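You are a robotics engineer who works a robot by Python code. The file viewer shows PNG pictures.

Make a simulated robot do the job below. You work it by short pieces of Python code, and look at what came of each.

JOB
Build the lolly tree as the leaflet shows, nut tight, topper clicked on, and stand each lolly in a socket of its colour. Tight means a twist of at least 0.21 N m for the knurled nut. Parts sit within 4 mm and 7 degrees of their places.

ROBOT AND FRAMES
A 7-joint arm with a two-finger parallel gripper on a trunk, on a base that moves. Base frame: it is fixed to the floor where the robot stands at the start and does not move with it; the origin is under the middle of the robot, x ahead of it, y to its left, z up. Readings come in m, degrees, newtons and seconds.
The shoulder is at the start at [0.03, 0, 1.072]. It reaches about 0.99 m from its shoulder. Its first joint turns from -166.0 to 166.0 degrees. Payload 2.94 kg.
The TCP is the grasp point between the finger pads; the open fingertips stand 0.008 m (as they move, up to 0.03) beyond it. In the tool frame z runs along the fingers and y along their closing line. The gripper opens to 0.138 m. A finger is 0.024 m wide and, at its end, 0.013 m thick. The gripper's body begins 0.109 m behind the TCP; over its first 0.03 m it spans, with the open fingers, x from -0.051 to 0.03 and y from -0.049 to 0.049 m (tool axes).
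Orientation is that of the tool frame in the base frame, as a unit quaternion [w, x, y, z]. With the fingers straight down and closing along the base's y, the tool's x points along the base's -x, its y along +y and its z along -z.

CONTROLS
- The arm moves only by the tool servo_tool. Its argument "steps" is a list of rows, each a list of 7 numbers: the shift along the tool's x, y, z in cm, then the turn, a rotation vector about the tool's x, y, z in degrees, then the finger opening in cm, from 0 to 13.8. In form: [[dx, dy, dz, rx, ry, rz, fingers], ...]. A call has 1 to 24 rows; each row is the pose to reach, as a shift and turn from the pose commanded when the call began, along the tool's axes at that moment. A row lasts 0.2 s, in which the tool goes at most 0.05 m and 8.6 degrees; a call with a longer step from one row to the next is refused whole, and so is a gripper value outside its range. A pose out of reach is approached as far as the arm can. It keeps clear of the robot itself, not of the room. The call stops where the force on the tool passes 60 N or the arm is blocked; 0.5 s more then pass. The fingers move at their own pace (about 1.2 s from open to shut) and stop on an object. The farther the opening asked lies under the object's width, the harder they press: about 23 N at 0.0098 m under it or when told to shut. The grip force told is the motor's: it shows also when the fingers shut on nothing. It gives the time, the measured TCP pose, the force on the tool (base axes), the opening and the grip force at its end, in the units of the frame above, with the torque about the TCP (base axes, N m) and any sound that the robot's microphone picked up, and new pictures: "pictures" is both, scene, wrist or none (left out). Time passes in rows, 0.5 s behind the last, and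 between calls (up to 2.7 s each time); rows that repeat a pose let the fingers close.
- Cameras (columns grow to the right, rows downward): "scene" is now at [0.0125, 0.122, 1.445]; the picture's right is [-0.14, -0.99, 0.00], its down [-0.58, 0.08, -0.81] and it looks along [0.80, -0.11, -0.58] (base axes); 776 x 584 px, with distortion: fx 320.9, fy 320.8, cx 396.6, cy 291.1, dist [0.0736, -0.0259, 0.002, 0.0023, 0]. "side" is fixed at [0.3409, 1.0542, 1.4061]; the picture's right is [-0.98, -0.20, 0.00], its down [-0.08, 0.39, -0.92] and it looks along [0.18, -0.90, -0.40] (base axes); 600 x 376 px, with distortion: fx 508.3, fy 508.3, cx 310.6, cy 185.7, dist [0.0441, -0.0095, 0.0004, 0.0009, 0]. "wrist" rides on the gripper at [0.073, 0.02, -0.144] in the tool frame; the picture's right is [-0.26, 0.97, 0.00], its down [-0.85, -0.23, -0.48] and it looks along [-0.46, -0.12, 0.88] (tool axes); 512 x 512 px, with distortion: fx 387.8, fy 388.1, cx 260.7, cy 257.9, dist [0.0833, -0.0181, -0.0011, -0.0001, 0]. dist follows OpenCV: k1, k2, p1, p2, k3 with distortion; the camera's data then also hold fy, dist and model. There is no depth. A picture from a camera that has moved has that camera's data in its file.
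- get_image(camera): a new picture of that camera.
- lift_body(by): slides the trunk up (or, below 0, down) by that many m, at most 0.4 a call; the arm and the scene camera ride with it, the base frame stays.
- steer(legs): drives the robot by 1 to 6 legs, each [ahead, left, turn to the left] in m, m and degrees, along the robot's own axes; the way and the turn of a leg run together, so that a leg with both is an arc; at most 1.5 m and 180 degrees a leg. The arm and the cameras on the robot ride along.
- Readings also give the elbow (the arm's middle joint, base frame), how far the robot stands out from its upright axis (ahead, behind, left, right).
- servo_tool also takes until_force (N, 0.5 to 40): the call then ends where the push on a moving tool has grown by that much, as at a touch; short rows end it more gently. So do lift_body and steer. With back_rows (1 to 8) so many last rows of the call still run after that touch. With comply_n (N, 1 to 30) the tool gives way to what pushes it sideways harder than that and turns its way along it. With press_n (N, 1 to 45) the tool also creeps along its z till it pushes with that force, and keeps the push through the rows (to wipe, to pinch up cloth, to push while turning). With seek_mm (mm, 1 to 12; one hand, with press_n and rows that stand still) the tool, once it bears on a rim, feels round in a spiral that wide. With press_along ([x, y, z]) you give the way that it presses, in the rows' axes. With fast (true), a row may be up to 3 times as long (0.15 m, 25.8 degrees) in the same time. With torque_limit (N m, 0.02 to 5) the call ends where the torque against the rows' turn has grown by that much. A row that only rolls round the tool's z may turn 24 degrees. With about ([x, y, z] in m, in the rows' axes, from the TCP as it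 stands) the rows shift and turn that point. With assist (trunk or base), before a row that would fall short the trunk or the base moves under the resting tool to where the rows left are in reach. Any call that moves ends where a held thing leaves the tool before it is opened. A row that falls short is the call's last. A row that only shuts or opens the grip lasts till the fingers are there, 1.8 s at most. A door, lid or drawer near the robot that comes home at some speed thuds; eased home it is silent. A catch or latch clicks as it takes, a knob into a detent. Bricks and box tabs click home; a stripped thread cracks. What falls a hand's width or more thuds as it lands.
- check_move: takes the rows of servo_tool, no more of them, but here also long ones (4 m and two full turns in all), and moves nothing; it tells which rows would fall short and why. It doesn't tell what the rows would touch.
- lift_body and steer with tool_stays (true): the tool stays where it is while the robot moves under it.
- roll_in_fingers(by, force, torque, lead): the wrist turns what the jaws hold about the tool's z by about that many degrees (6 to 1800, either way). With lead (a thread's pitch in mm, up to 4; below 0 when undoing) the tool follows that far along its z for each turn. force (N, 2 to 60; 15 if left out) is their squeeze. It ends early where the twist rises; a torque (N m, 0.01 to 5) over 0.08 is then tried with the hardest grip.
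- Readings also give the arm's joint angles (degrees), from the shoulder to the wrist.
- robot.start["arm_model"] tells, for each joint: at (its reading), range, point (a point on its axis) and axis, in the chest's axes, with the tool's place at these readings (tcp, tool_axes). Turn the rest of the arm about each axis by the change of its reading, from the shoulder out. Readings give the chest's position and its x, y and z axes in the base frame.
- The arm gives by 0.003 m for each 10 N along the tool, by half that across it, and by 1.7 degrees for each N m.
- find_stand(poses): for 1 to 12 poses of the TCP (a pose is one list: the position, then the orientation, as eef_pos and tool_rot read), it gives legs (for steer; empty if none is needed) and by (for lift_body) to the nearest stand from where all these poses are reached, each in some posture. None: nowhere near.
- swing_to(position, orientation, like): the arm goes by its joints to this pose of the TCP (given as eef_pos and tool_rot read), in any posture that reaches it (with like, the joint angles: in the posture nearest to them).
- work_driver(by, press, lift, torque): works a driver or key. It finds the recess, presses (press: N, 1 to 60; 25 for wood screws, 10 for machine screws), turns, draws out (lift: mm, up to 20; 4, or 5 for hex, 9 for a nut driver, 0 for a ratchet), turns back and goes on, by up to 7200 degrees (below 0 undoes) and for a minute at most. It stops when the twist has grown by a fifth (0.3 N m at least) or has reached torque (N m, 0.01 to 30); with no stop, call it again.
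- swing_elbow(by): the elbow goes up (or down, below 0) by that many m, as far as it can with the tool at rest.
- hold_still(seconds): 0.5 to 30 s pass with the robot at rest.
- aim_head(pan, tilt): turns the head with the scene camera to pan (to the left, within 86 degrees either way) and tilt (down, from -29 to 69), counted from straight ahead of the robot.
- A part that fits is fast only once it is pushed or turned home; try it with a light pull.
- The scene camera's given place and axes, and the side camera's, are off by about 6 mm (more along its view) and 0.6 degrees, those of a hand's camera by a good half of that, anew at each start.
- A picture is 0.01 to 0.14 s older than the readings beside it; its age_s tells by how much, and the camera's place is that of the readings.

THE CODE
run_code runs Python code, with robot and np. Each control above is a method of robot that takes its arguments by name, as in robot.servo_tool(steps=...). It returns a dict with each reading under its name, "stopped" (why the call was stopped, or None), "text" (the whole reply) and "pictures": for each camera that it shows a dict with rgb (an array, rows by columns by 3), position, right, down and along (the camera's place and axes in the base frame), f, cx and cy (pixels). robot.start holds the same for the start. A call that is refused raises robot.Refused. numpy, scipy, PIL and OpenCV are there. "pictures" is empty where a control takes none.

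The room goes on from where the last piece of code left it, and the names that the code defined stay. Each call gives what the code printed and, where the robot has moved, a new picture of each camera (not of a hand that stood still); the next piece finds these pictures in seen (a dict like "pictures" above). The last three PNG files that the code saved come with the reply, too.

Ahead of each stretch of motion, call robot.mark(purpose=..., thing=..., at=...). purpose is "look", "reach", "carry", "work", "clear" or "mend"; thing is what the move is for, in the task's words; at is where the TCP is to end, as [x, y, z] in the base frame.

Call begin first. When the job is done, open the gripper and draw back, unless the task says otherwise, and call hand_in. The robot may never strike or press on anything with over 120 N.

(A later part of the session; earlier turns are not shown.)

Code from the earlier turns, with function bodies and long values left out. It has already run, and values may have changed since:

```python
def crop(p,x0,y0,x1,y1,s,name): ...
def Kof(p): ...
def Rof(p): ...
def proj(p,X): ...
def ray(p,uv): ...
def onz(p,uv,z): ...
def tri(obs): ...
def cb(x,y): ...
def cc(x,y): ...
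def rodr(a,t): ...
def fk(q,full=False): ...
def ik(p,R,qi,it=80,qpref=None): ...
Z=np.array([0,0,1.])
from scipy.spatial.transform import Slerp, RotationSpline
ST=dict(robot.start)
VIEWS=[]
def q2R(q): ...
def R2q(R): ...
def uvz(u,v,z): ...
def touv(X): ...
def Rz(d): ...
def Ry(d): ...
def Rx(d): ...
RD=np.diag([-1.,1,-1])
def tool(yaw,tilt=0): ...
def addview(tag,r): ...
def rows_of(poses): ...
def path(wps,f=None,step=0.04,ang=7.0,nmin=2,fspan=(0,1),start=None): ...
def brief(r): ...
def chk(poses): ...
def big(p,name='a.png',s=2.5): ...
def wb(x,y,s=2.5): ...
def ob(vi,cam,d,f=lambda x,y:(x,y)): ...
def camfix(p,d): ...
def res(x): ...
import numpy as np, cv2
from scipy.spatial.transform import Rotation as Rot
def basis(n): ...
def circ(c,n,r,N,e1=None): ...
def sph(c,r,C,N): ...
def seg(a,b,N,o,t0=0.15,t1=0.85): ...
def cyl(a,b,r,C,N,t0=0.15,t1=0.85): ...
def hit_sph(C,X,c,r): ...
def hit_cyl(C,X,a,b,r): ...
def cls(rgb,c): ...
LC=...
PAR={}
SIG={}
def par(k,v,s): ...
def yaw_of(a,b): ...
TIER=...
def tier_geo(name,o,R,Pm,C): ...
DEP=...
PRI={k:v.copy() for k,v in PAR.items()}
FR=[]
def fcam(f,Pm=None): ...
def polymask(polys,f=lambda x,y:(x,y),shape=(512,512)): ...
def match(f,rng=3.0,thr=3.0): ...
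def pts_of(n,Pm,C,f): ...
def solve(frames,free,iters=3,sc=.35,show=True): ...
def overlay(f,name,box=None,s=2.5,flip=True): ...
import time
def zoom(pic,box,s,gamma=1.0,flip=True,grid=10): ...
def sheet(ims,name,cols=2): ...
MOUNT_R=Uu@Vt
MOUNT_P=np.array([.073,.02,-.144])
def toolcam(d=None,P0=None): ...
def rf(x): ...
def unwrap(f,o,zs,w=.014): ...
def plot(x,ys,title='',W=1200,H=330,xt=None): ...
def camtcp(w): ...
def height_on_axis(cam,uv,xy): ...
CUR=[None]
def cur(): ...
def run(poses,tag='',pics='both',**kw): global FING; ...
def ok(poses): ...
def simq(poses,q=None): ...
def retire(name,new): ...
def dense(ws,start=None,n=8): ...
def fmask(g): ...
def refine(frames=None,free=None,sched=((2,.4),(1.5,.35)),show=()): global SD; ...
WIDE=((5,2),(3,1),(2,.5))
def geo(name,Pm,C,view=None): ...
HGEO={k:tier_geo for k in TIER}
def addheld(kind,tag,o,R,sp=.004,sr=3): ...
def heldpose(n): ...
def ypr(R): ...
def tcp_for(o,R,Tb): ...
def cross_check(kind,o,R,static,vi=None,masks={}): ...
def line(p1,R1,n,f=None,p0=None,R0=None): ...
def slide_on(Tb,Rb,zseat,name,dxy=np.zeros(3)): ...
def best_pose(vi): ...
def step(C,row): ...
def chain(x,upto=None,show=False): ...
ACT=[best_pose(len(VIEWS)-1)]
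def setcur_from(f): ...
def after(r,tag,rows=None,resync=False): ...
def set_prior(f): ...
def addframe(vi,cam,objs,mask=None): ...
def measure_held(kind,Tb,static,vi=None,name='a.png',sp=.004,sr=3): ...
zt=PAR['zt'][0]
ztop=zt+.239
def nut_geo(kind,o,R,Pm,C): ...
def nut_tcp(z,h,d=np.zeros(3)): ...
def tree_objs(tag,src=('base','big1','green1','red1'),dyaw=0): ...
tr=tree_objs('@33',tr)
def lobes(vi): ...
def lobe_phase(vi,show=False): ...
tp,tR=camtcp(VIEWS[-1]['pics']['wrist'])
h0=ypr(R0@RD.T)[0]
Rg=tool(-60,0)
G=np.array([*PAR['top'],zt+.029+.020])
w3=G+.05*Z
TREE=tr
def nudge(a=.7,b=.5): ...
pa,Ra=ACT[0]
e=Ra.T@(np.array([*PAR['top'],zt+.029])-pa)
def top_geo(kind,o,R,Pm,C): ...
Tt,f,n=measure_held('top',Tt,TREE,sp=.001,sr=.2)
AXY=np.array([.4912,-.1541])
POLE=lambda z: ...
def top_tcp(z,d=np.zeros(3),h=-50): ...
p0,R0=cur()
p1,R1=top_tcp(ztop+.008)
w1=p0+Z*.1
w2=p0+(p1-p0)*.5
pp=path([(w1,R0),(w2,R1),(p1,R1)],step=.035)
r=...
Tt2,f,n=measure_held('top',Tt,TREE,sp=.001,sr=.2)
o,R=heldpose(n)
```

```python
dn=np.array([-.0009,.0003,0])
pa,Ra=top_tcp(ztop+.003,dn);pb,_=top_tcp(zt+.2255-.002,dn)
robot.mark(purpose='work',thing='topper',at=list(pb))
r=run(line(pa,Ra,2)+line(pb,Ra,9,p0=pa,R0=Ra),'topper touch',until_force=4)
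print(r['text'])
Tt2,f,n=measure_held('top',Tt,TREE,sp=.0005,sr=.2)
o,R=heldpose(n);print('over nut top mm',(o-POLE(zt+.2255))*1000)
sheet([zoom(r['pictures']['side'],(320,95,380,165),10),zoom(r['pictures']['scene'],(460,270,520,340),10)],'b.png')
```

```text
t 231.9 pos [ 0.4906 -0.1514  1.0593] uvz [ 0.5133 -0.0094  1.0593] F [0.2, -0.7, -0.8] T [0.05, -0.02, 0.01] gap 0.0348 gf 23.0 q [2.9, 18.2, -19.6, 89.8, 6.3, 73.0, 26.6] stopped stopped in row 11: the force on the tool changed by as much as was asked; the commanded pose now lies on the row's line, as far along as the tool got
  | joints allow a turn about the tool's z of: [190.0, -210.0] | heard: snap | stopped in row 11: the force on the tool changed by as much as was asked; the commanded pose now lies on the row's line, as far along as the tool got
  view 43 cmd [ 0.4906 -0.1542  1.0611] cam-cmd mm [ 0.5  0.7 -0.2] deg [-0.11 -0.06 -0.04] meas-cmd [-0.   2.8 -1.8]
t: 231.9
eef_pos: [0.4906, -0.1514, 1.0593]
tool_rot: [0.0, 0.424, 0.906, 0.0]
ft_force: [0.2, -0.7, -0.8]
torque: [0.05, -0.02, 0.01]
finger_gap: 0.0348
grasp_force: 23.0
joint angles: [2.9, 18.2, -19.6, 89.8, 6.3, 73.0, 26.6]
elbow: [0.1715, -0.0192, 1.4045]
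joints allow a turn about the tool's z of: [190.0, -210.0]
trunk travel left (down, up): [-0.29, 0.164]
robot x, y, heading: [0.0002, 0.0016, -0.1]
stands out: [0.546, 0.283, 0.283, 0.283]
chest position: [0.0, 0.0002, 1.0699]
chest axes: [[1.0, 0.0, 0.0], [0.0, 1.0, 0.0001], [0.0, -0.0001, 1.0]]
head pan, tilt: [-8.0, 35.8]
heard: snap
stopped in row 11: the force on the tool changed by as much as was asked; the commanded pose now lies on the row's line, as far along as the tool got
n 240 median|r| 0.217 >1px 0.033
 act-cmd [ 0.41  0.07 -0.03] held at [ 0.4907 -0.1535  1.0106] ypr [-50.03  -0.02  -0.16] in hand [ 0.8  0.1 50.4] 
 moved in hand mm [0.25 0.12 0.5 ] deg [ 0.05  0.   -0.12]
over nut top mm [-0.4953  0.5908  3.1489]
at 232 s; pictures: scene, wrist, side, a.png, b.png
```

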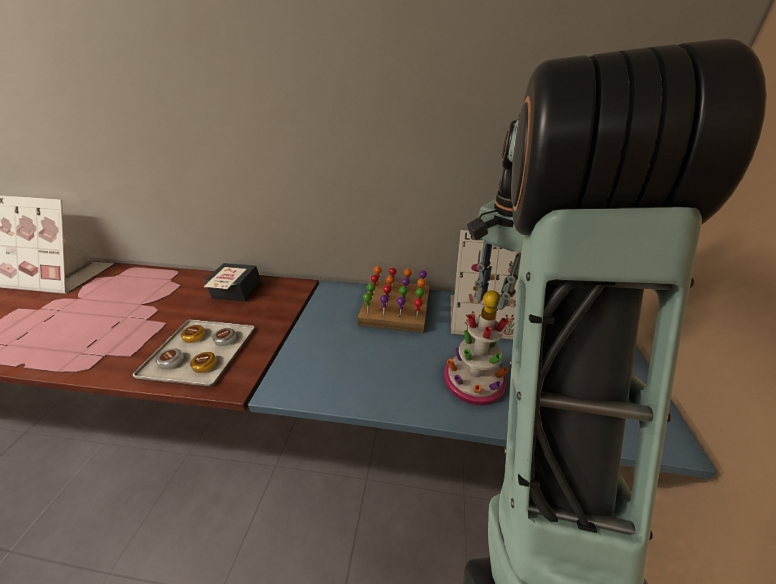

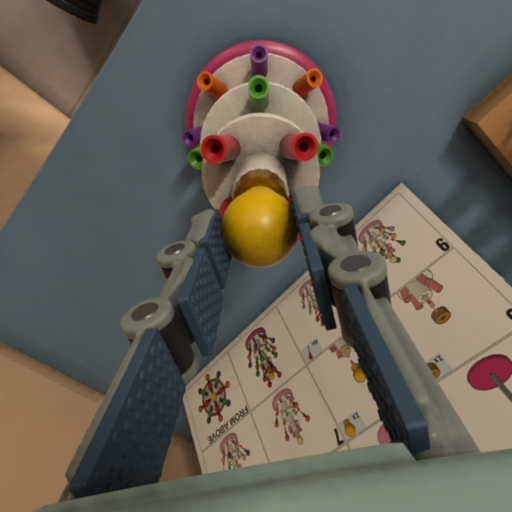

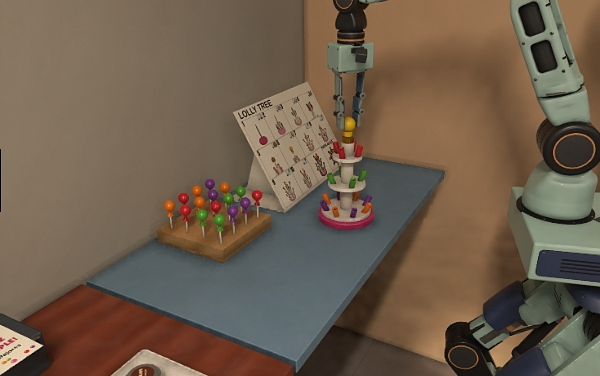

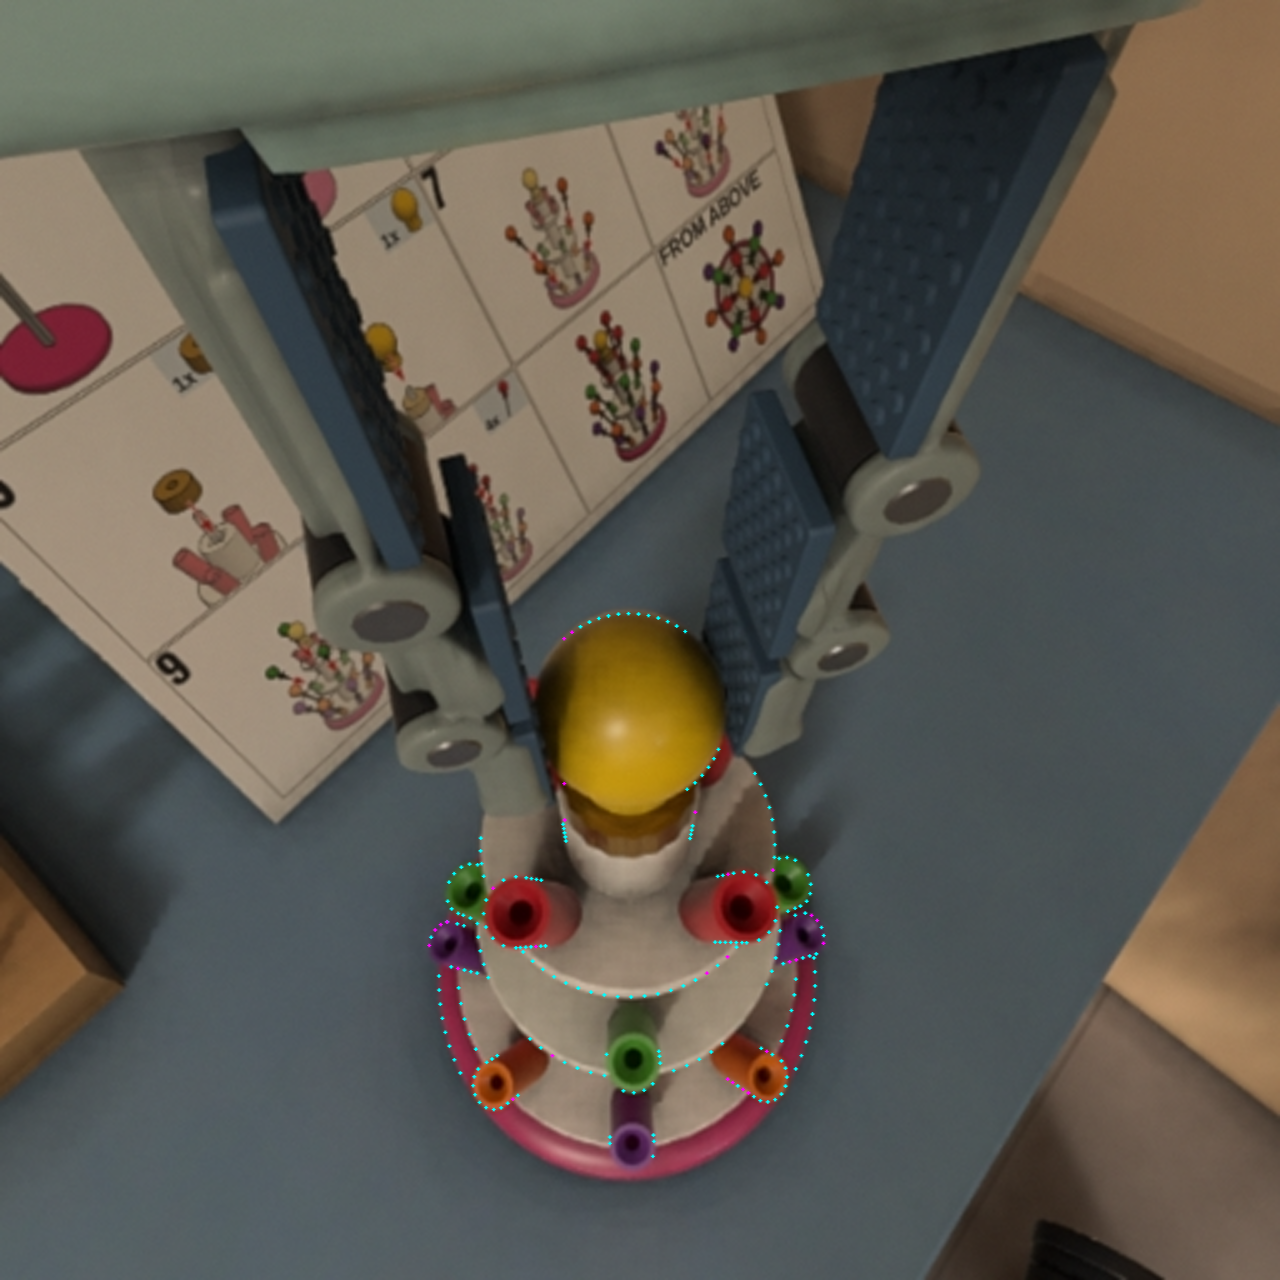

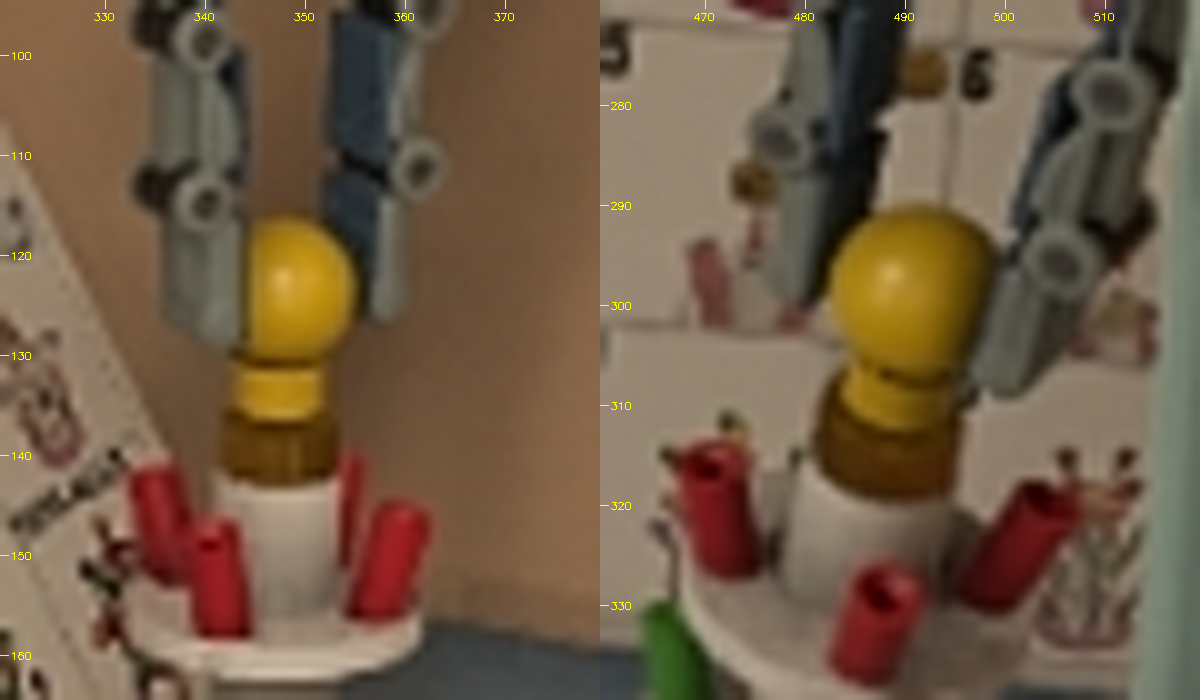

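```python
p0,R0=cur()
r=run(line(p0-.004*Z,R0,5),'topper press',until_force=9)
print(r['text'].split('\n')[-2:])
p1,_=cur()
if r['stopped']: CUR[0]=(np.r_[p0[:2],p1[2]],R0)
p1,_=cur()
r=run(line(np.r_[p0[:2],p0[2]+.0025],R0,5),'topper pull',until_force=3)
sheet([zoom(VIEWS[i]['pics']['side'],(330,105,370,155),10) for i in(-3,-2,-1)],'b.png',3)
```

```text
t 233.2 pos [ 0.4905 -0.1514  1.0593] uvz [ 0.5132 -0.0094  1.0593] F [0.5, 0.8, 8.9] T [0.04, 0.03, -0.01] gap 0.0348 gf 23.2 q [3.0, 18.3, -19.6, 89.8, 6.4, 72.9, 26.5] stopped None
  | joints allow a turn about the tool's z of: [190.0, -210.0]
  view 44 cmd [ 0.4906 -0.1542  1.0571] cam-cmd mm [ 1.4 -0.2  4.2] deg [ 0.06 -0.3  -0.06] meas-cmd [-0.1  2.8  2.2]
['chest axes: [[1.0, 0.0001, 0.0007], [-0.0001, 1.0, -0.0004], [-0.0007, 0.0004, 1.0]]', 'head pan, tilt: [-8.0, 35.8]']
t 234.8 pos [ 0.4906 -0.1514  1.0593] uvz [ 0.5133 -0.0094  1.0593] F [-0.2, 0.3, -0.9] T [0.02, -0.04, 0.01] gap 0.0348 gf 22.6 q [2.9, 18.2, -19.6, 89.8, 6.3, 73.0, 26.6] stopped stopped in row 5: the force on the tool changed by as much as was asked; the commanded pose now lies on the row's line, as far along as the tool got
  | joints allow a turn about the tool's z of: [190.0, -210.0] | stopped in row 5: the force on the tool changed by as much as was asked; the commanded pose now lies on the row's line, as far along as the tool got
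  view 45 cmd [ 0.4906 -0.1542  1.0608] cam-cmd mm [ 0.5  1.1 -0.5] deg [ 0.07 -0.09  0.03] meas-cmd [-0.   2.8 -1.5]
at 235 s; pictures: scene, wrist, side, b.png
```

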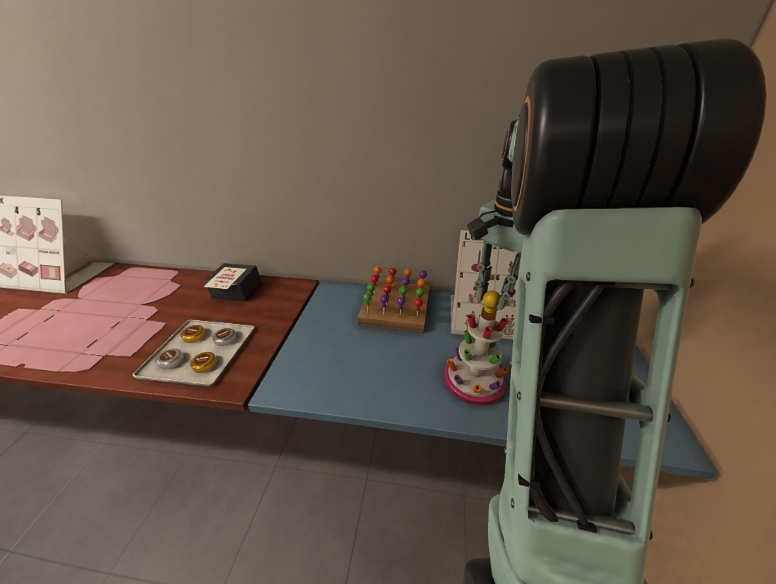

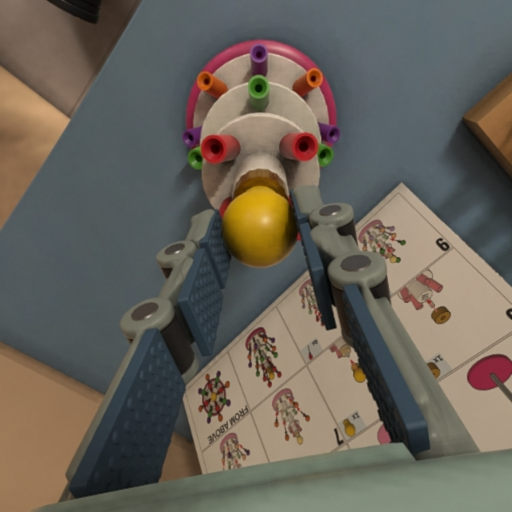

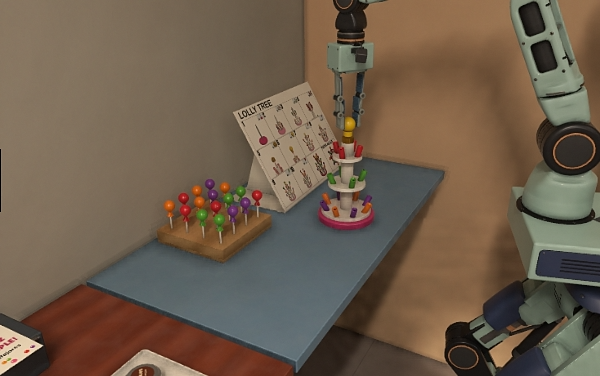

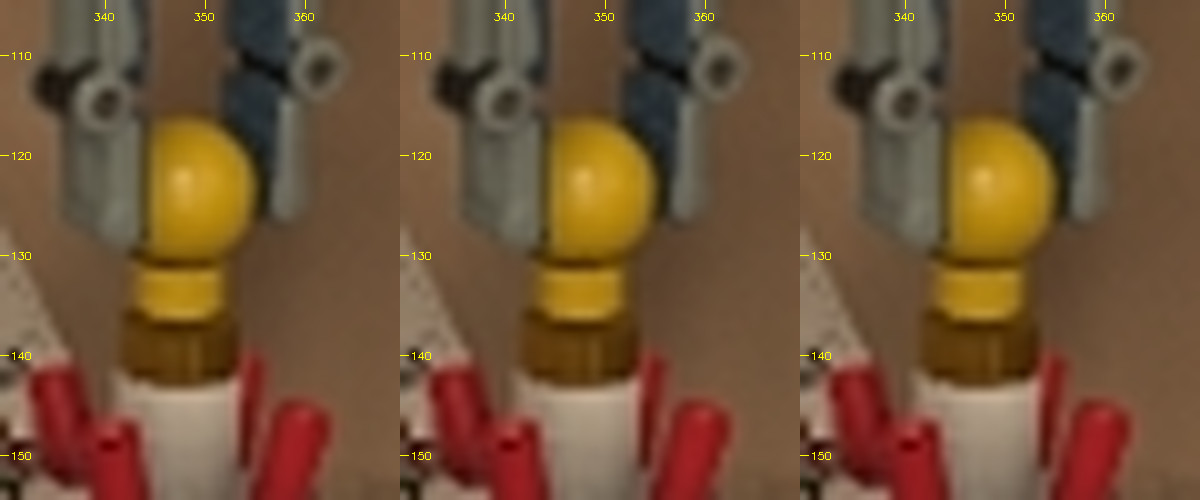

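```python
refine(show=['zt','big_d','green_d','red_d','cam_wrist','rl']+TREE)
zt=PAR['zt'][0]
print('edge',touv(onz(fcam(FR[4]),(297,365),zt)),touv(onz(fcam(FR[4]),(444,171),zt)))
print('leaf',touv(onz(fcam(FR[1]),wb(527,723),zt)),touv(onz(fcam(FR[1]),wb(1203,557),zt)))
for n in LC: print(n,LC[n],touv(PAR[n]))
TK={'big':TREE[1],'green':TREE[2],'red':TREE[3]}
def socket(tier,ang):
    x,y,dz,yaw=PAR[TK[tier]];d=PAR[tier+'_d'];a=yaw+np.radians(ang);e=np.array([np.cos(a),np.sin(a),0])
    return np.array([x,y,PAR['zt'][0]+dz+d[6]])+d[5]*e,np.sin(d[7])*e+np.cos(d[7])*Z
def boxpts(x0,x1,y0,y1,z0,z1,st=.006):
    g=[np.linspace(a,b,max(2,int((b-a)/st)+1)) for a,b in((x0,x1),(y0,y1),(z0,z1))];P_=np.stack(np.meshgrid(*g),-1).reshape(-1,3)
    on=np.zeros(len(P_),bool)
    for i,(a,b) in enumerate(((x0,x1),(y0,y1),(z0,z1))): on|=(abs(P_[:,i]-a)<1e-9)|(abs(P_[:,i]-b)<1e-9)
    return P_[on]
def hand(g):
    h=g/2;F=np.r_[boxpts(-.012,.012,h,h+.013,.008,.03),boxpts(-.014,.014,h,h+.021,-.03,.008),boxpts(-.014,.014,h,h+.026,-.06,-.03),boxpts(-.014,.014,.015,.05,-.109,-.06)]
    cam=MOUNT_P+boxpts(-.023,.023,-.021,.021,-.03,.003,.008)@MOUNT_R
    return np.r_[F,F*[1,-1,1],boxpts(-.051,.03,-.049,.049,-.2,-.109,.012),cam,boxpts(.03,.07,-.005,.03,-.185,-.155,.012),boxpts(-.045,.045,-.045,.045,-.32,-.2,.02)]
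def d_seg(X,a,b):
    d=b-a;t=np.clip((X-a)@d/(d@d+1e-12),0,1);return np.linalg.norm(X-a-t[:,None]*d,axis=1)
def d_disc(X,c,r,z0,z1):
    dr=np.hypot(X[:,0]-c[0],X[:,1]-c[1])-r;dz=np.maximum(z0-X[:,2],X[:,2]-z1);return np.hypot(np.maximum(dr,0),np.maximum(dz,0))+np.minimum(np.maximum(dr,dz),0)
PLACED={};INBLOCK=set(LC);LSEAT=.059
def clear(X,skip=(),placed=None,inblock=None,who=False):
    placed=PLACED if placed is None else placed;inblock=INBLOCK if inblock is None else inblock
    zt=PAR['zt'][0];c=PAR[TK['big']][:2];D={}
    D['table']=X[:,2]-zt;D['base']=d_disc(X,c,.075,zt,zt+.028);D['hub']=d_disc(X,c,.018,zt,zt+.276)
    D['gdisc']=d_disc(X,c,.049,zt+.094,zt+.103);D['rdisc']=d_disc(X,c,.038,zt+.169,zt+.177)
    for t in TIER:
        for a,col in TIER[t]:
            if (t,a) in skip: continue
            m,ax=socket(t,a);D['s%s%d'%(t,a)]=d_seg(X,m-.028*ax,m-.003*ax)-.0078
            if (t,a) in placed: D['l%s%d'%(t,a)]=np.minimum(np.linalg.norm(X-m-LSEAT*ax,axis=1)-.013,d_seg(X,m,m+LSEAT*ax)-.006)
    for n in inblock:
        if n not in skip: D[n]=np.minimum(np.linalg.norm(X-PAR[n],axis=1)-.013,d_seg(X,PAR[n],PAR[n]-.07*Z)-.007)
    Y=touv(X-SHIFT);nrm=-(Y[:,0]-.662)*np.cos(.515)+(Y[:,2]-zt)*np.sin(.515);al=(Y[:,0]-.662)*np.sin(.515)+(Y[:,2]-zt)*np.cos(.515)
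    D['leaf']=np.linalg.norm([np.maximum(np.maximum(nrm,-nrm-.01),0),np.maximum(Y[:,1]-.05,0),np.maximum(al-.305,0)],axis=0)
    D['block']=np.linalg.norm([np.maximum(abs(Y[:,0]-.761)-.102,0),np.maximum(abs(Y[:,1]-.222)-.102,0),np.maximum(Y[:,2]-zt-.03,0)],axis=0)
    D['wall']=.885-Y[:,0]
    k=min(D,key=lambda k:D[k].min());return (D[k].min(),k) if who else D[k].min()
SHIFT=np.zeros(3)
BZ=.020;LL=.088
def place_R(tier,ang,t,side,roll=0):
    """tool orientation at the socket; side=+1 camera inward, -1 outward"""
    m,ax=socket(tier,ang);a=np.degrees(np.arctan2(ax[1],ax[0]));Rs=Rz(a)@Ry(np.degrees(np.arccos(ax[2])))
    return Rs@tool((0 if side>0 else 180)+roll,t)
def ikq(p,R,stand,qi):
    Rb_=Rz(stand[2]);c=uvz(stand[0],stand[1],stand[3]);return ik(Rb_.T@(p-c),Rb_.T@R,qi,it=200)
def wdist(p,R,stand): return np.linalg.norm(p-.272*R[:,2]-uvz(stand[0]+.03,stand[1],stand[3]))
PLAN=[('L23','big',0,10,1),('L32','big',270,10,1),('L30','big',180,0,-1),('L21','big',90,0,-1),
('L33','big',315,14,1),('L22','big',45,5,1),('L02','big',225,0,-1),('L01','big',135,-8,-1),
('L13','green',315,12,1),('L12','green',45,0,1),('L10','green',225,0,-1),('L00','green',135,0,-1),
('L31','red',0,5,1),('L20','red',270,5,1),('L03','red',180,0,-1),('L11','red',90,0,-1)]
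stand=(.175,.356,-16.1,1.07);pl={};ib=set(LC)
for n,tier,ang,t,side in PLAN:
    m,ax=socket(tier,ang);R=place_R(tier,ang,t,side);ps=m+LSEAT*ax-BZ*R[:,2];pp_=m+(LL+.01)*ax-BZ*R[:,2]
    qi=np.radians([45,25,0,95,0,60,0]);q1,e1=ikq(pp_,R,stand,qi);q2,e2=ikq(ps,R,stand,q1)
    print(n,tier,ang,'wd %.3f %.3f'%(wdist(pp_,R,stand),wdist(ps,R,stand)),np.degrees(q2).round(0),round(max(e1,e2)*1000,1),'clear',clear(ps+hand(.036)@R.T,[(tier,ang)],pl,ib,True))
    pl[tier,ang]=n;ib.discard(n)
```

```text
n 12548 median|r| 0.187 >1px 0.044
zt [782.03] +- [0.33]
big_d [ 65.74   7.5   15.79  74.74   6.35  66.5   33.24 490.93] +- [0.06 0.11 0.03 0.08 0.03 0.05 0.07 1.8 ]
green_d [ 48.81   7.73  15.88  74.61   6.39  48.12  34.27 405.72] +- [0.05 0.14 0.04 0.1  0.05 0.05 0.09 3.4 ]
red_d [ 37.85   7.38  15.93  41.35   6.41  35.55  35.6  285.27] +- [0.04 0.16 0.03 0.11 0.03 0.04 0.11 2.71]
cam_wrist [ 1.1   0.55  1.61 -4.91 -2.14 -1.18] +- [0.15 0.2  0.26 0.41 0.52 0.55]
rl [12.71] +- [0.02]
base@33 [ 490.83 -153.86 -255.2 ] +- [ 0.19  0.2  49.81]
big@33 [ 491.09 -154.39   19.75 -329.15] +- [0.17 0.19 0.18 1.14]
green@33 [ 490.66 -154.22   94.72 -331.18] +- [0.17 0.19 0.22 1.55]
red@33 [ 491.26 -154.41  169.69 -330.42] +- [0.16 0.18 0.22 1.49]
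edge [0.365 0.527 0.782] [ 0.3606 -0.4529  0.782 ]
leaf [0.6743 0.0441 0.782 ] [ 0.6761 -0.3817  0.782 ]
L00 green [0.6929 0.2968 0.875 ]
L01 purple [0.6915 0.2469 0.8751]
L02 purple [0.6898 0.1973 0.8753]
L03 red [0.6892 0.1472 0.8751]
L10 green [0.7427 0.2957 0.8753]
L11 red [0.7417 0.2454 0.875 ]
L12 green [0.74   0.196  0.8756]
L13 green [0.7389 0.1459 0.8752]
L20 red [0.7933 0.2941 0.875 ]
L21 orange [0.7915 0.2444 0.8756]
L22 purple [0.7899 0.1942 0.8751]
L23 orange [0.7895 0.1445 0.8751]
L30 orange [0.8427 0.293  0.8753]
L31 red [0.8425 0.2429 0.8748]
L32 orange [0.8406 0.1932 0.8752]
L33 purple [0.8389 0.1427 0.8749]
L23 big 0 wd 0.650 0.629 [ 41.  48.   6.  67. -15.  80. -29.] 0.1 clear (np.float64(0.03280697478743996), 'gdisc')
L32 big 270 wd 0.658 0.637 [57. 50. -9. 65. 16. 82. 25.] 0.0 clear (np.float64(0.032806974787439866), 'gdisc')
L30 big 180 wd 0.377 0.373 [  85.   16.    8.  128.   44.   37. -111.] 0.0 clear (np.float64(0.03204489285452103), 'gdisc')
L21 big 90 wd 0.360 0.357 [ 12.  14. -12. 131. -46.  33. 108.] 0.2 clear (np.float64(0.032044892854521057), 'gdisc')
L33 big 315 wd 0.678 0.654 [49. 53. -1. 58.  1. 84. -2.] 0.1 clear (np.float64(0.020215915817239683), 'hub')
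L22 big 45 wd 0.538 0.524 [ 35.  34.  12.  96. -31.  64. -49.] 0.1 clear (np.float64(0.024671213412460216), 'lbig0')
L02 big 225 wd 0.561 0.547 [  89.   39.   20.   91.   15.   65. -122.] 0.0 clear (np.float64(0.024893948098956883), 'lbig180')
L01 big 135 wd 0.296 0.301 [ 49.   4.  -3. 141.   5.  15.  -9.] 0.1 clear (np.float64(0.02403953888160286), 'lbig90')
L13 green 315 wd 0.661 0.636 [49. 41. -1. 65.  1. 85. -2.] 0.1 clear (np.float64(0.022014056506835904), 'rdisc')
L12 green 45 wd 0.552 0.535 [ 38.  27.  13.  94. -29.  72. -56.] 0.0 clear (np.float64(0.02091762874206522), 'rdisc')
L10 green 225 wd 0.565 0.547 [  83.   29.   16.   91.   15.   70. -116.] 0.0 clear (np.float64(0.021493202583505854), 'rdisc')
L00 green 135 wd 0.343 0.337 [ 48.  -5.  -3. 135.   2.  27.  -5.] 0.0 clear (np.float64(0.021544670032052637), 'rdisc')
L31 red 0 wd 0.643 0.619 [ 46.  30.   7.  71. -10.  88. -36.] 0.0 clear (np.float64(0.024567183094388007), 'hub')
L20 red 270 wd 0.648 0.623 [ 51.  32. -10.  69.  11.  89.  31.] 0.0 clear (np.float64(0.024316542215046002), 'hub')
L03 red 180 wd 0.492 0.476 [ 66.   5.   2. 107.  16.  61. -68.] 0.1 clear (np.float64(0.02371272397532082), 'hub')
L11 red 90 wd 0.485 0.468 [ 31.   4.  -6. 109. -15.  59.  63.] 0.0 clear (np.float64(0.023848951854742274), 'hub')
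at 235 s; pictures: none, as the robot has not moved
```

```python
f12=[f for f in FR if f['vi']==12 and f['cam']=='wrist'][0];c=fcam(f12)
for uv in[(470,619),(600,593),(740,563)]: print(touv(onz(c,wb(*uv),zt)))
c=fcam(FR[1])
for uv in[(400,579),(470,564)]: print(touv(onz(c,wb(*uv),zt)))
c=fcam(FR[4]);print(touv(onz(c,(86,282),zt)))
c=fcam(f12);print('block corners',touv(onz(c,wb(985,910),zt)),height_on_axis(c,wb(988,820),onz(c,wb(985,910),zt)[:2])-zt)
```

```text
[0.8898 0.451  0.782 ]
[0.8878 0.3906 0.782 ]
[0.8872 0.3235 0.782 ]
[0.8881 0.1089 0.782 ]
[0.8875 0.0564 0.782 ]
[0.885  0.5172 0.782 ]
block corners [0.6697 0.3229 0.782 ] 0.03308857641362939
at 235 s; pictures: none, as the robot has not moved
```

```python
p0,R0=cur()
robot.mark(purpose='clear',thing='topper',at=list(p0+.05*Z))
pp=[(p0,R0,4.8)];FING=4.8
pp+=path([(p0+.05*Z,R0)],f=4.8,step=.022)
r=run(pp,'clear topper')
tgt=uvz(.175,.356,0);th=np.radians(-16.1);al=Rz(8.05)@tgt/(np.sin(th/2)/(th/2));print(al)
p0,R0=cur()
robot.mark(purpose='reach',thing='orange lolly',at=list(tgt+Rz(-16.1)@p0))
r=robot.steer(legs=[[float(al[0]),float(al[1]),-16.1]]);print(r['text'])
after(r,'driven',resync=True)
print('expected',tgt+Rz(-16.1)@p0,'got',cur()[0],ypr(cur()[1]@RD.T))
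big(r['pictures']['wrist'])
```

```text
t 236.4 pos [ 0.4893 -0.1535  1.1113] uvz [ 0.5127 -0.0118  1.1113] F [0.2, -0.1, 0.3] T [-0.01, -0.02, 0.04] gap 0.0485 gf 0.0 q [3.1, 17.0, -19.8, 83.2, 5.7, 80.7, 27.1] stopped None
  | joints allow a turn about the tool's z of: [180.0, -210.0]
  view 46 cmd [ 0.4906 -0.1542  1.1108] cam-cmd mm [ 0.5 -0.5  1.7] deg [-0.08 -0.18 -0.07] meas-cmd [-1.3  0.7  0.5]
[0.2239 0.3291 0.    ]
t: 239.9
eef_pos: [0.6909, 0.0093, 1.109]
tool_rot: [0.001, 0.547, 0.837, 0.0]
ft_force: [-0.1, -0.4, 0.3]
torque: [-0.01, -0.03, -0.01]
finger_gap: 0.0485
grasp_force: 0.0
joint angles: [3.1, 17.1, -19.8, 83.2, 5.7, 80.7, 27.1]
elbow: [0.4166, 0.2293, 1.405]
trunk travel left (down, up): [-0.29, 0.164]
robot x, y, heading: [0.2629, 0.2915, -16.0]
stands out: [0.546, 0.283, 0.283, 0.283]
chest position: [0.2649, 0.2918, 1.0696]
chest axes: [[0.9607, -0.2776, 0.0001], [0.2776, 0.9607, 0.0001], [-0.0001, -0.0001, 1.0]]
head pan, tilt: [-8.0, 35.8]
t 239.9 pos [0.6909 0.0093 1.109 ] uvz [0.6612 0.2005 1.109 ] F [-0.1, -0.4, 0.3] T [-0.01, -0.03, -0.01] gap 0.0485 gf 0.0 q [3.1, 17.1, -19.8, 83.2, 5.7, 80.7, 27.1] stopped None
  view 47 cmd [0.6913 0.0088 1.1107] cam-cmd mm [ 0.5 -0.8 -0.3] deg [0.03 0.02 0.06] meas-cmd [-0.4  0.5 -1.7]
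expected [0.6955 0.0093 1.1108] got [0.6913 0.0088 1.1107] [-66.27  -0.07   0.06]
at 240 s; pictures: scene, wrist, side, a.png
```

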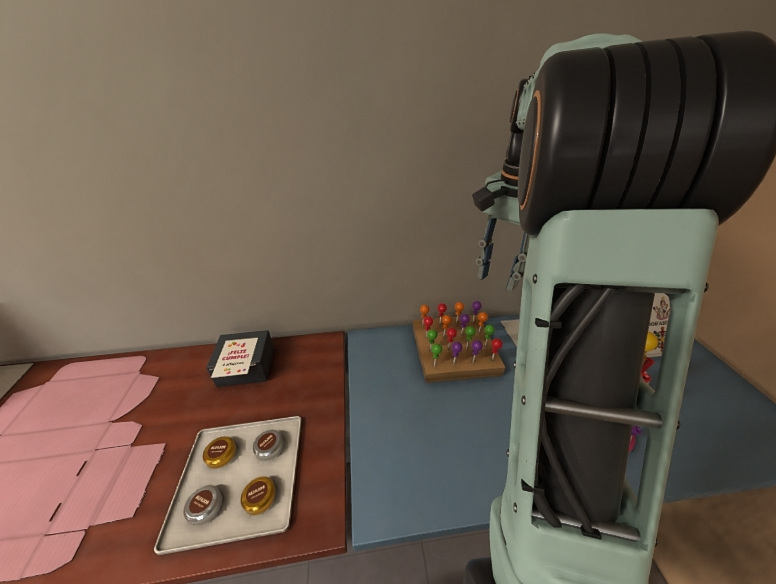

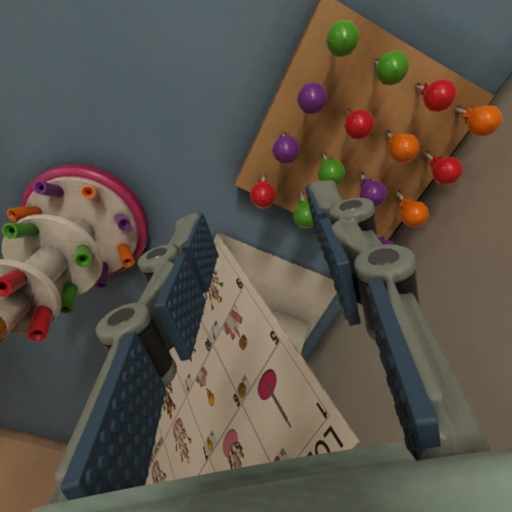

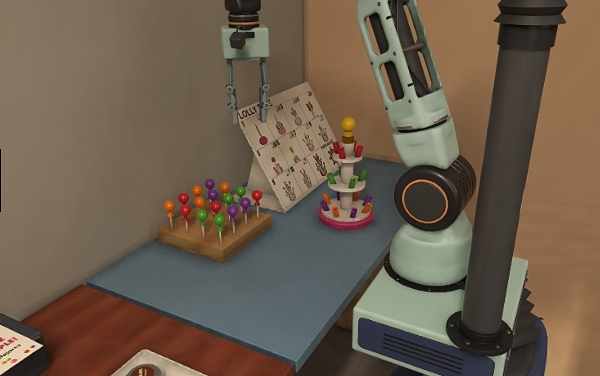

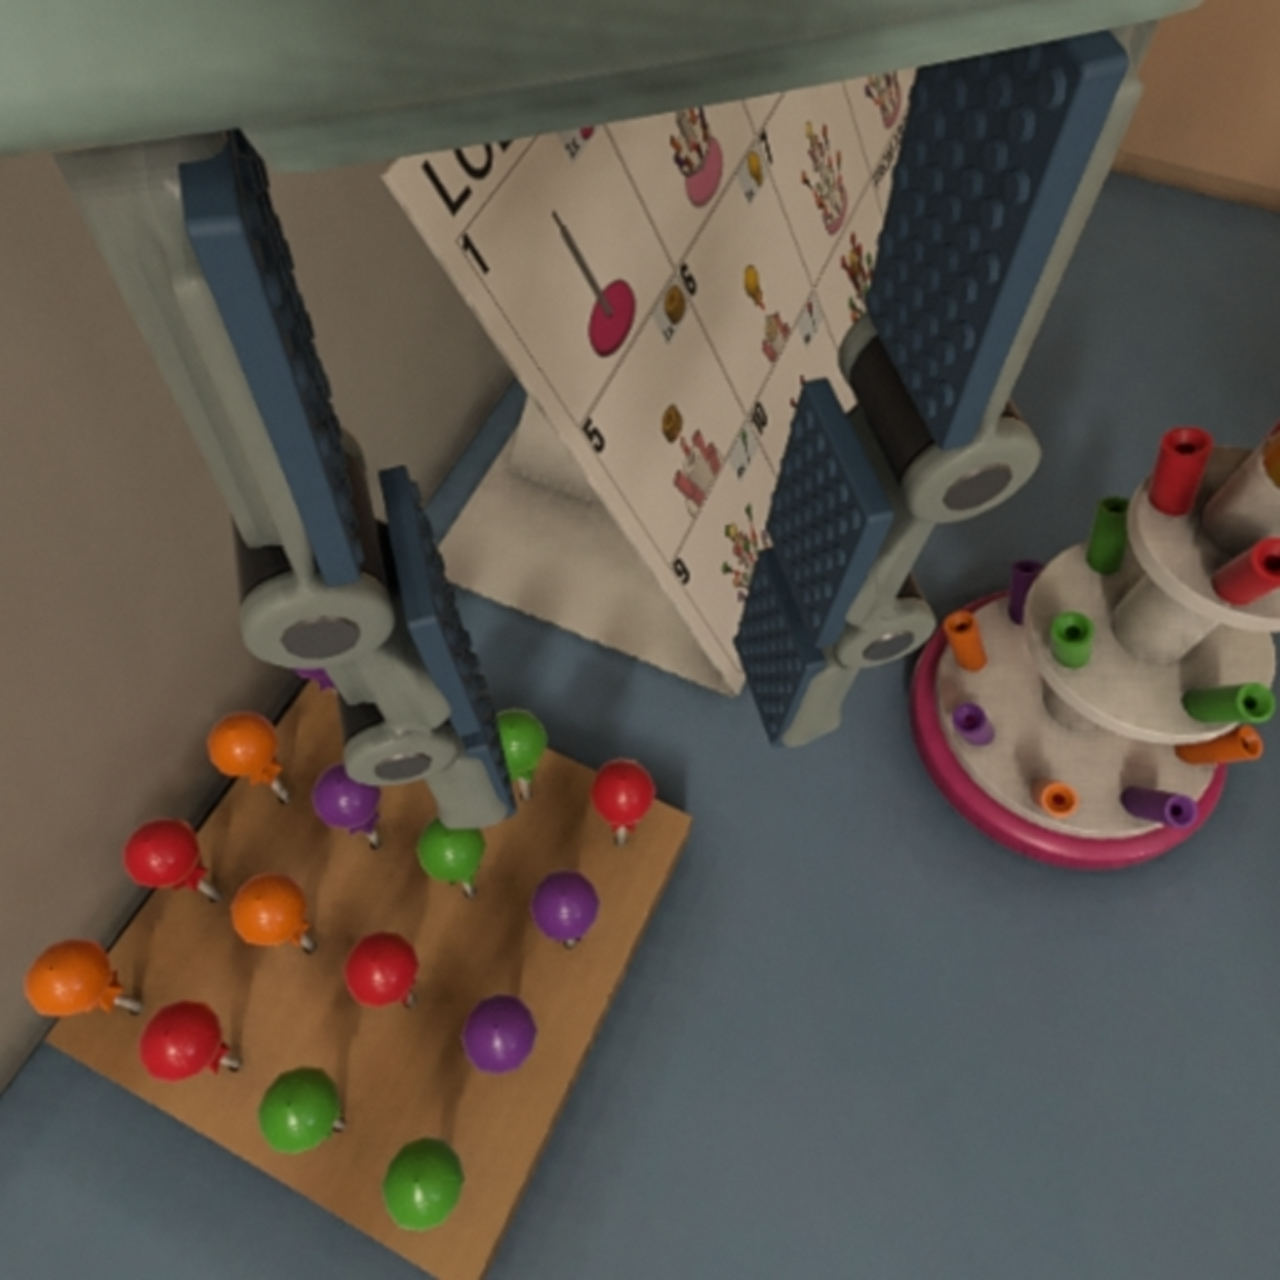

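```python
par('top1',[*AXY,.2286],[.002]*3);PRI['top1']=PAR['top1'].copy();DEP['top1']=['top1','top_d','zt']
_geo3=geo
def geo(name,Pm,C,view=None):
    if name=='top1': return top_geo('top',np.array([*Pm['top1'][:2],Pm['zt'][0]+Pm['top1'][2]]),np.eye(3),Pm,C)
    return _geo3(name,Pm,C,view)
TREE2=TREE+['top1']
f=addframe(47,'wrist',list(LC)+TREE2,fmask(.0485));k=f['key'];s0=SIG[k].copy();SIG[k][:]=[.01]*3+[.02]*3
refine([f],[k],((8,3),)+WIDE+((1.5,.35),),show=[k]);setcur_from(f)
print('act-cmd',(ACT[0][0]-cur()[0])*1000,np.degrees(Rot.from_matrix(ACT[0][1]@cur()[1].T).as_rotvec()))
overlay(f,'a.png')
SIG[k][:]=s0;refine([f],[k],show=[k]);setcur_from(f);print('act-cmd',(ACT[0][0]-cur()[0])*1000,np.degrees(Rot.from_matrix(ACT[0][1]@cur()[1].T).as_rotvec()))
fs=addframe(47,'side',list(LC)+TREE2);refine([fs,f],['top1'],show=['top1'])
```

```text
n 586 median|r| 0.249 >1px 0.06
v47wrist [-0.01 -0.19 -1.63 -2.56  0.96 -1.77] +- [0.3  0.35 0.1  0.84 0.62 0.23]
act-cmd [ 0.5833 -0.2445  1.2058] [-0.1198 -0.003   0.1748]
n 584 median|r| 0.252 >1px 0.058
v47wrist [-0.01  0.04 -1.55 -2.    0.9  -1.72] +- [0.24 0.27 0.09 0.64 0.51 0.22]
act-cmd [ 0.5962 -0.4008  1.1964] [-0.0884  0.003   0.1708]
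n 1439 median|r| 0.212 >1px 0.052
top1 [ 490.86 -154.62  228.53] +- [0.41 1.91 0.65]
at 240 s; pictures: a.png
```

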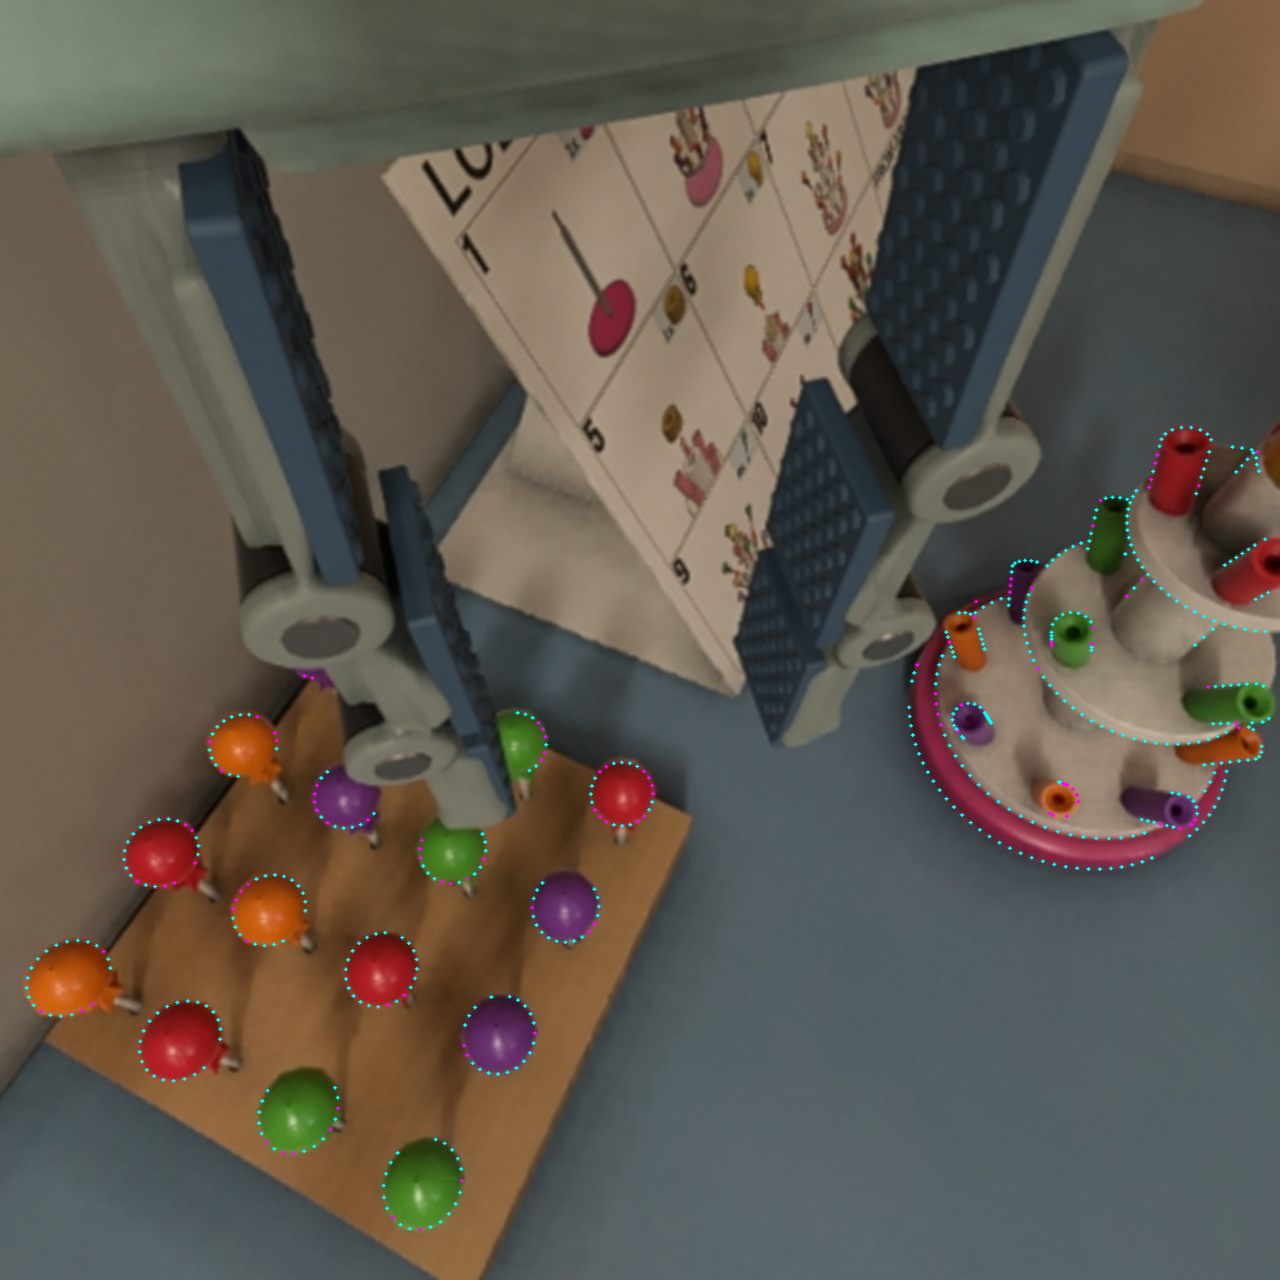

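```python
from scipy.optimize import minimize
from math import comb
nudge(.7,.5)
stand=(*touv(np.array(ST['chest position']))[:2],-16.1,1.07);print(stand)
HO=hand(.037)[::2];HC=hand(.026)[::2]
HS=np.r_[hand(.037)[::9]]
def stickpts(t): 
    d=np.array([np.sin(np.radians(t)),0,np.cos(np.radians(t))]);return np.array([0,0,BZ])+np.linspace(.015,LL+.003,9)[:,None]*d
def bez(C,s):
    n=len(C)-1;s=np.asarray(s)[:,None];return sum(comb(n,i)*s**i*(1-s)**(n-i)*C[i] for i in range(n+1))
def transit(pa,Ra,da,la,pb,Rb_,db,lb,pts_,skip=(),want=.02,inblock=None,placed=None):
    """leave pa along da for la, curve over, arrive at pb along -db for the last lb; poses are those of the TCP"""
    P1=pa+da*la;P2=pb+db*lb;sl=Slerp([0,1],Rot.from_matrix([Ra,Rb_]))
    def make(x,N):
        C=[P1,P1+da*abs(x[0]),(P1+P2)/2+x[2:5],P2+db*abs(x[1]),P2];s=np.linspace(0,1,400);B=bez(C,s);c=np.r_[0,np.cumsum(np.linalg.norm(np.diff(B,axis=0),axis=1))]
        w=np.linspace(0,1,N);return bez(C,np.interp(w*c[-1],c,s)),sl(np.clip((w-.04)/.92,0,1)).as_matrix(),c[-1],w
    def clr(B,Rs): return np.array([clear(p+pts_@R.T,skip,placed,inblock) for p,R in zip(B,Rs)])
    def allclr(B,Rs):
        return np.array([clear(np.concatenate([p+pts_@R.T for p,R in zip(B[i:i+3],Rs[i:i+3])]),skip,placed,inblock) for i in range(0,len(B),3)])
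    B,Rs,_,w=make(np.zeros(5),24);c0,c1=clr(B[[0,-1]],Rs[[0,-1]])
    wi=np.arange(8)/7;need=np.minimum(want,np.minimum(c0*.8+wi*.07,c1*.8+(1-wi)*.07))
    def cost(x):
        B,Rs,L,w=make(x,24);wd=np.array([wdist(p,R,stand) for p,R in zip(B,Rs)]);d2=np.linalg.norm(np.diff(B,2,axis=0),axis=1)/(L/23)
        return L+25*np.maximum(need-allclr(B,Rs),0).sum()+10*np.maximum(wd-.685,0).sum()+10*np.maximum(.29-wd,0).sum()+.12*np.sum(d2**2)
    X0=[np.array([a,b,*(q*np.cross(Z,(P2-P1)/np.linalg.norm(P2-P1))+h*Z)]) for a,b in((.06,.06),(.13,.12)) for q in(-.15,0,.15) for h in(.04,.18)]
    x0=min(X0,key=cost);s=minimize(cost,x0,method='Nelder-Mead',options=dict(maxfev=110,initial_simplex=np.r_[[x0],x0+.04*np.eye(5)]))
    B,Rs,L,w=make(s.x,90)
    head=[(pa+da*l,Ra) for l in np.linspace(0,la,8,endpoint=False)] if la>0 else [];tail=[(pb+db*l,Rb_) for l in np.linspace(lb,0,8)[1:]] if lb>0 else []
    cl=clr(B[::6],Rs[::6]);print('  transit %.2f m, clearance mm'%(L+la+lb),(cl*1000).round(0))
    return head+list(zip(B,Rs))+tail,cl
def timed(dense_,f=None,step=.04,ang=7.8,slow0=0,slow1=0,fspan=(0,1)):
    P_=np.array([d[0] for d in dense_]);R_=Rot.from_matrix([d[1] for d in dense_]);ds=np.linalg.norm(np.diff(P_,axis=0),axis=1);da=np.degrees((R_[:-1].inv()*R_[1:]).magnitude())
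    s=np.r_[0,np.cumsum(ds)];sm=(s[1:]+s[:-1])/2
    v=np.minimum(step,np.minimum(.016+.42*sm if slow0 else .024+.6*sm,.008+.45*(s[-1]-sm)))
    c=np.r_[0,np.cumsum(np.maximum(ds/v,da/ang)+1e-9)];n=int(np.ceil(c[-1]));t=np.linspace(0,c[-1],n+1)[1:]
    sl=Slerp(c,R_);f1=FING if f is None else f
    return [(np.array([np.interp(ti,c,P_[:,k]) for k in range(3)]),sl(min(ti,c[-1])).as_matrix(),FING+(f1-FING)*np.clip((ti/c[-1]-fspan[0])/(fspan[1]-fspan[0]),0,1)) for ti in t]
def heading(R): return np.degrees(np.arctan2(R[1,1],R[0,1]))-90
def wrap(a): return (a+180)%360-180
def pick_pose(n,t,Rplace):
    h0=heading(cur()[1]);h1=heading(Rplace);best=None
    for h in np.arange(-130,50,5.):
        R=tool(h,t);p=PAR[n]-BZ*R[:,2];c=min(clear(p-b*R[:,2]+HO@R.T,[n]) for b in(0,.012,.025))
        if wdist(p+.08*Z,R,stand)>.69: continue
        k=max(abs(wrap(h-h0)),55)*.5+max(abs(wrap(h-h1)),45)*.6+.1*abs(wrap(h-h1))-2500*min(c,.011)+1e5*max(.0055-c,0)
        if best is None or k<best[0]: best=(k,h,c,p,R)
    print('  pick heading %.0f (from %.0f to %.0f) clearance %.1f mm'%(best[1],h0,h1,best[2]*1000));return best[3],best[4]
PLAN=[('L21','big',90,0,-1),('L23','big',270,10,1),('L32','big',0,12,1),('L30','big',180,10,-1),
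('L01','big',135,-7,-1),('L33','big',315,14,1),('L22','big',45,5,1),('L02','big',225,0,-1),
('L10','green',225,0,-1),('L12','green',45,0,1),('L00','green',135,0,-1),('L13','green',315,12,1),
('L20','red',270,5,1),('L11','red',90,0,-1),('L31','red',0,11,1),('L03','red',180,0,-1)]
def scene_objs(skip=()): return [n for n in INBLOCK if n not in skip]+TREE2+[v for v in PLOBJ.values()]
PLOBJ={};J={}
def go_pick(i,da=None,la=0,pre=[],go=True):
    n,tier,ang,t,side=PLAN[i];J.clear();J.update(i=i,n=n,tier=tier,ang=ang,t=t,side=side);print(PLAN[i])
    J['Rp']=place_R(tier,ang,t,side);G,Rg=pick_pose(n,t,J['Rp']);J['G'],J['Rg']=G,Rg;p0,R0=cur();A_=G-.042*Rg[:,2]
    if da is None: da=(A_-p0)/np.linalg.norm(A_-p0)
    dn_,cl=transit(p0,R0,da,la,A_,Rg,-Rg[:,2],.005,HS)
    pp=timed(dn_,f=3.7);print('  rows',len(pp));J['pp']=pp
    if not go or cl.min()<.004 or not ok(pp): print('NOT RUN');return False
    robot.mark(purpose='reach',thing=LC[n]+' lolly',at=list(G));r=run(pp,'A '+n)
    f=addframe(len(VIEWS)-1,'wrist',scene_objs(),fmask(r['finger_gap']));refine([f],[f['key']],WIDE);refine([f],[f['key']],((1.5,.35),));setcur_from(f);J['f']=f
    PRI[n]=PAR[n].copy();SIG[n][:]=.0005;b0=PAR[n].copy();refine([f],[n],((1.5,.35),))
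    pa,Ra=ACT[0];print('  act-cmd',((pa-cur()[0])*1000).round(1),np.degrees(Rot.from_matrix(Ra@cur()[1].T).as_rotvec()).round(2),'ball moved',((PAR[n]-b0)*1000).round(1),'edge pts',len(f['m'].get(n,[[]])[0]))
    return r['stopped'] is None and len(f['m'].get(n,[[]])[0])>=8
t0=time.time();go_pick(0);print(time.time()-t0);overlay(J['f'],'a.png')
```

```text
(np.float64(0.17358998210271281), np.float64(0.35381600884298586), -16.1, 1.07)
('L21', 'big', 90, 0, -1)
  pick heading -65 (from -66 to -109) clearance 9.3 mm
  transit 0.22 m, clearance mm [153. 144. 136. 127. 118. 110. 101.  92.  83.  75.  66.  57.  48.  39.  30.]
  rows 8
t 242.2 pos [0.8292 0.0172 0.9362] uvz [0.7919 0.2465 0.9362] F [-0.2, 0.0, 0.6] T [-0.02, 0.0, 0.02] gap 0.0367 gf 0.1 q [1.4, 42.5, -15.2, 71.8, 11.0, 67.2, 32.1] stopped None
  | joints allow a turn about the tool's z of: [160.0, -230.0]
  view 48 cmd [0.8282 0.0153 0.9376] cam-cmd mm [ 1.2  1.3 -0. ] deg [-0.15  0.09 -0.23] meas-cmd [ 1.   1.9 -1.4]
n 218 median|r| 0.445 >1px 0.156
n 221 median|r| 0.436 >1px 0.158
n 221 median|r| 0.439 >1px 0.154
  act-cmd [0.6 0.9 0. ] [-0.08  0.06 -0.24] ball moved [-0.   0.   0.1] edge pts 22
10.889672040939331
at 242 s; pictures: scene, wrist, side, a.png
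```

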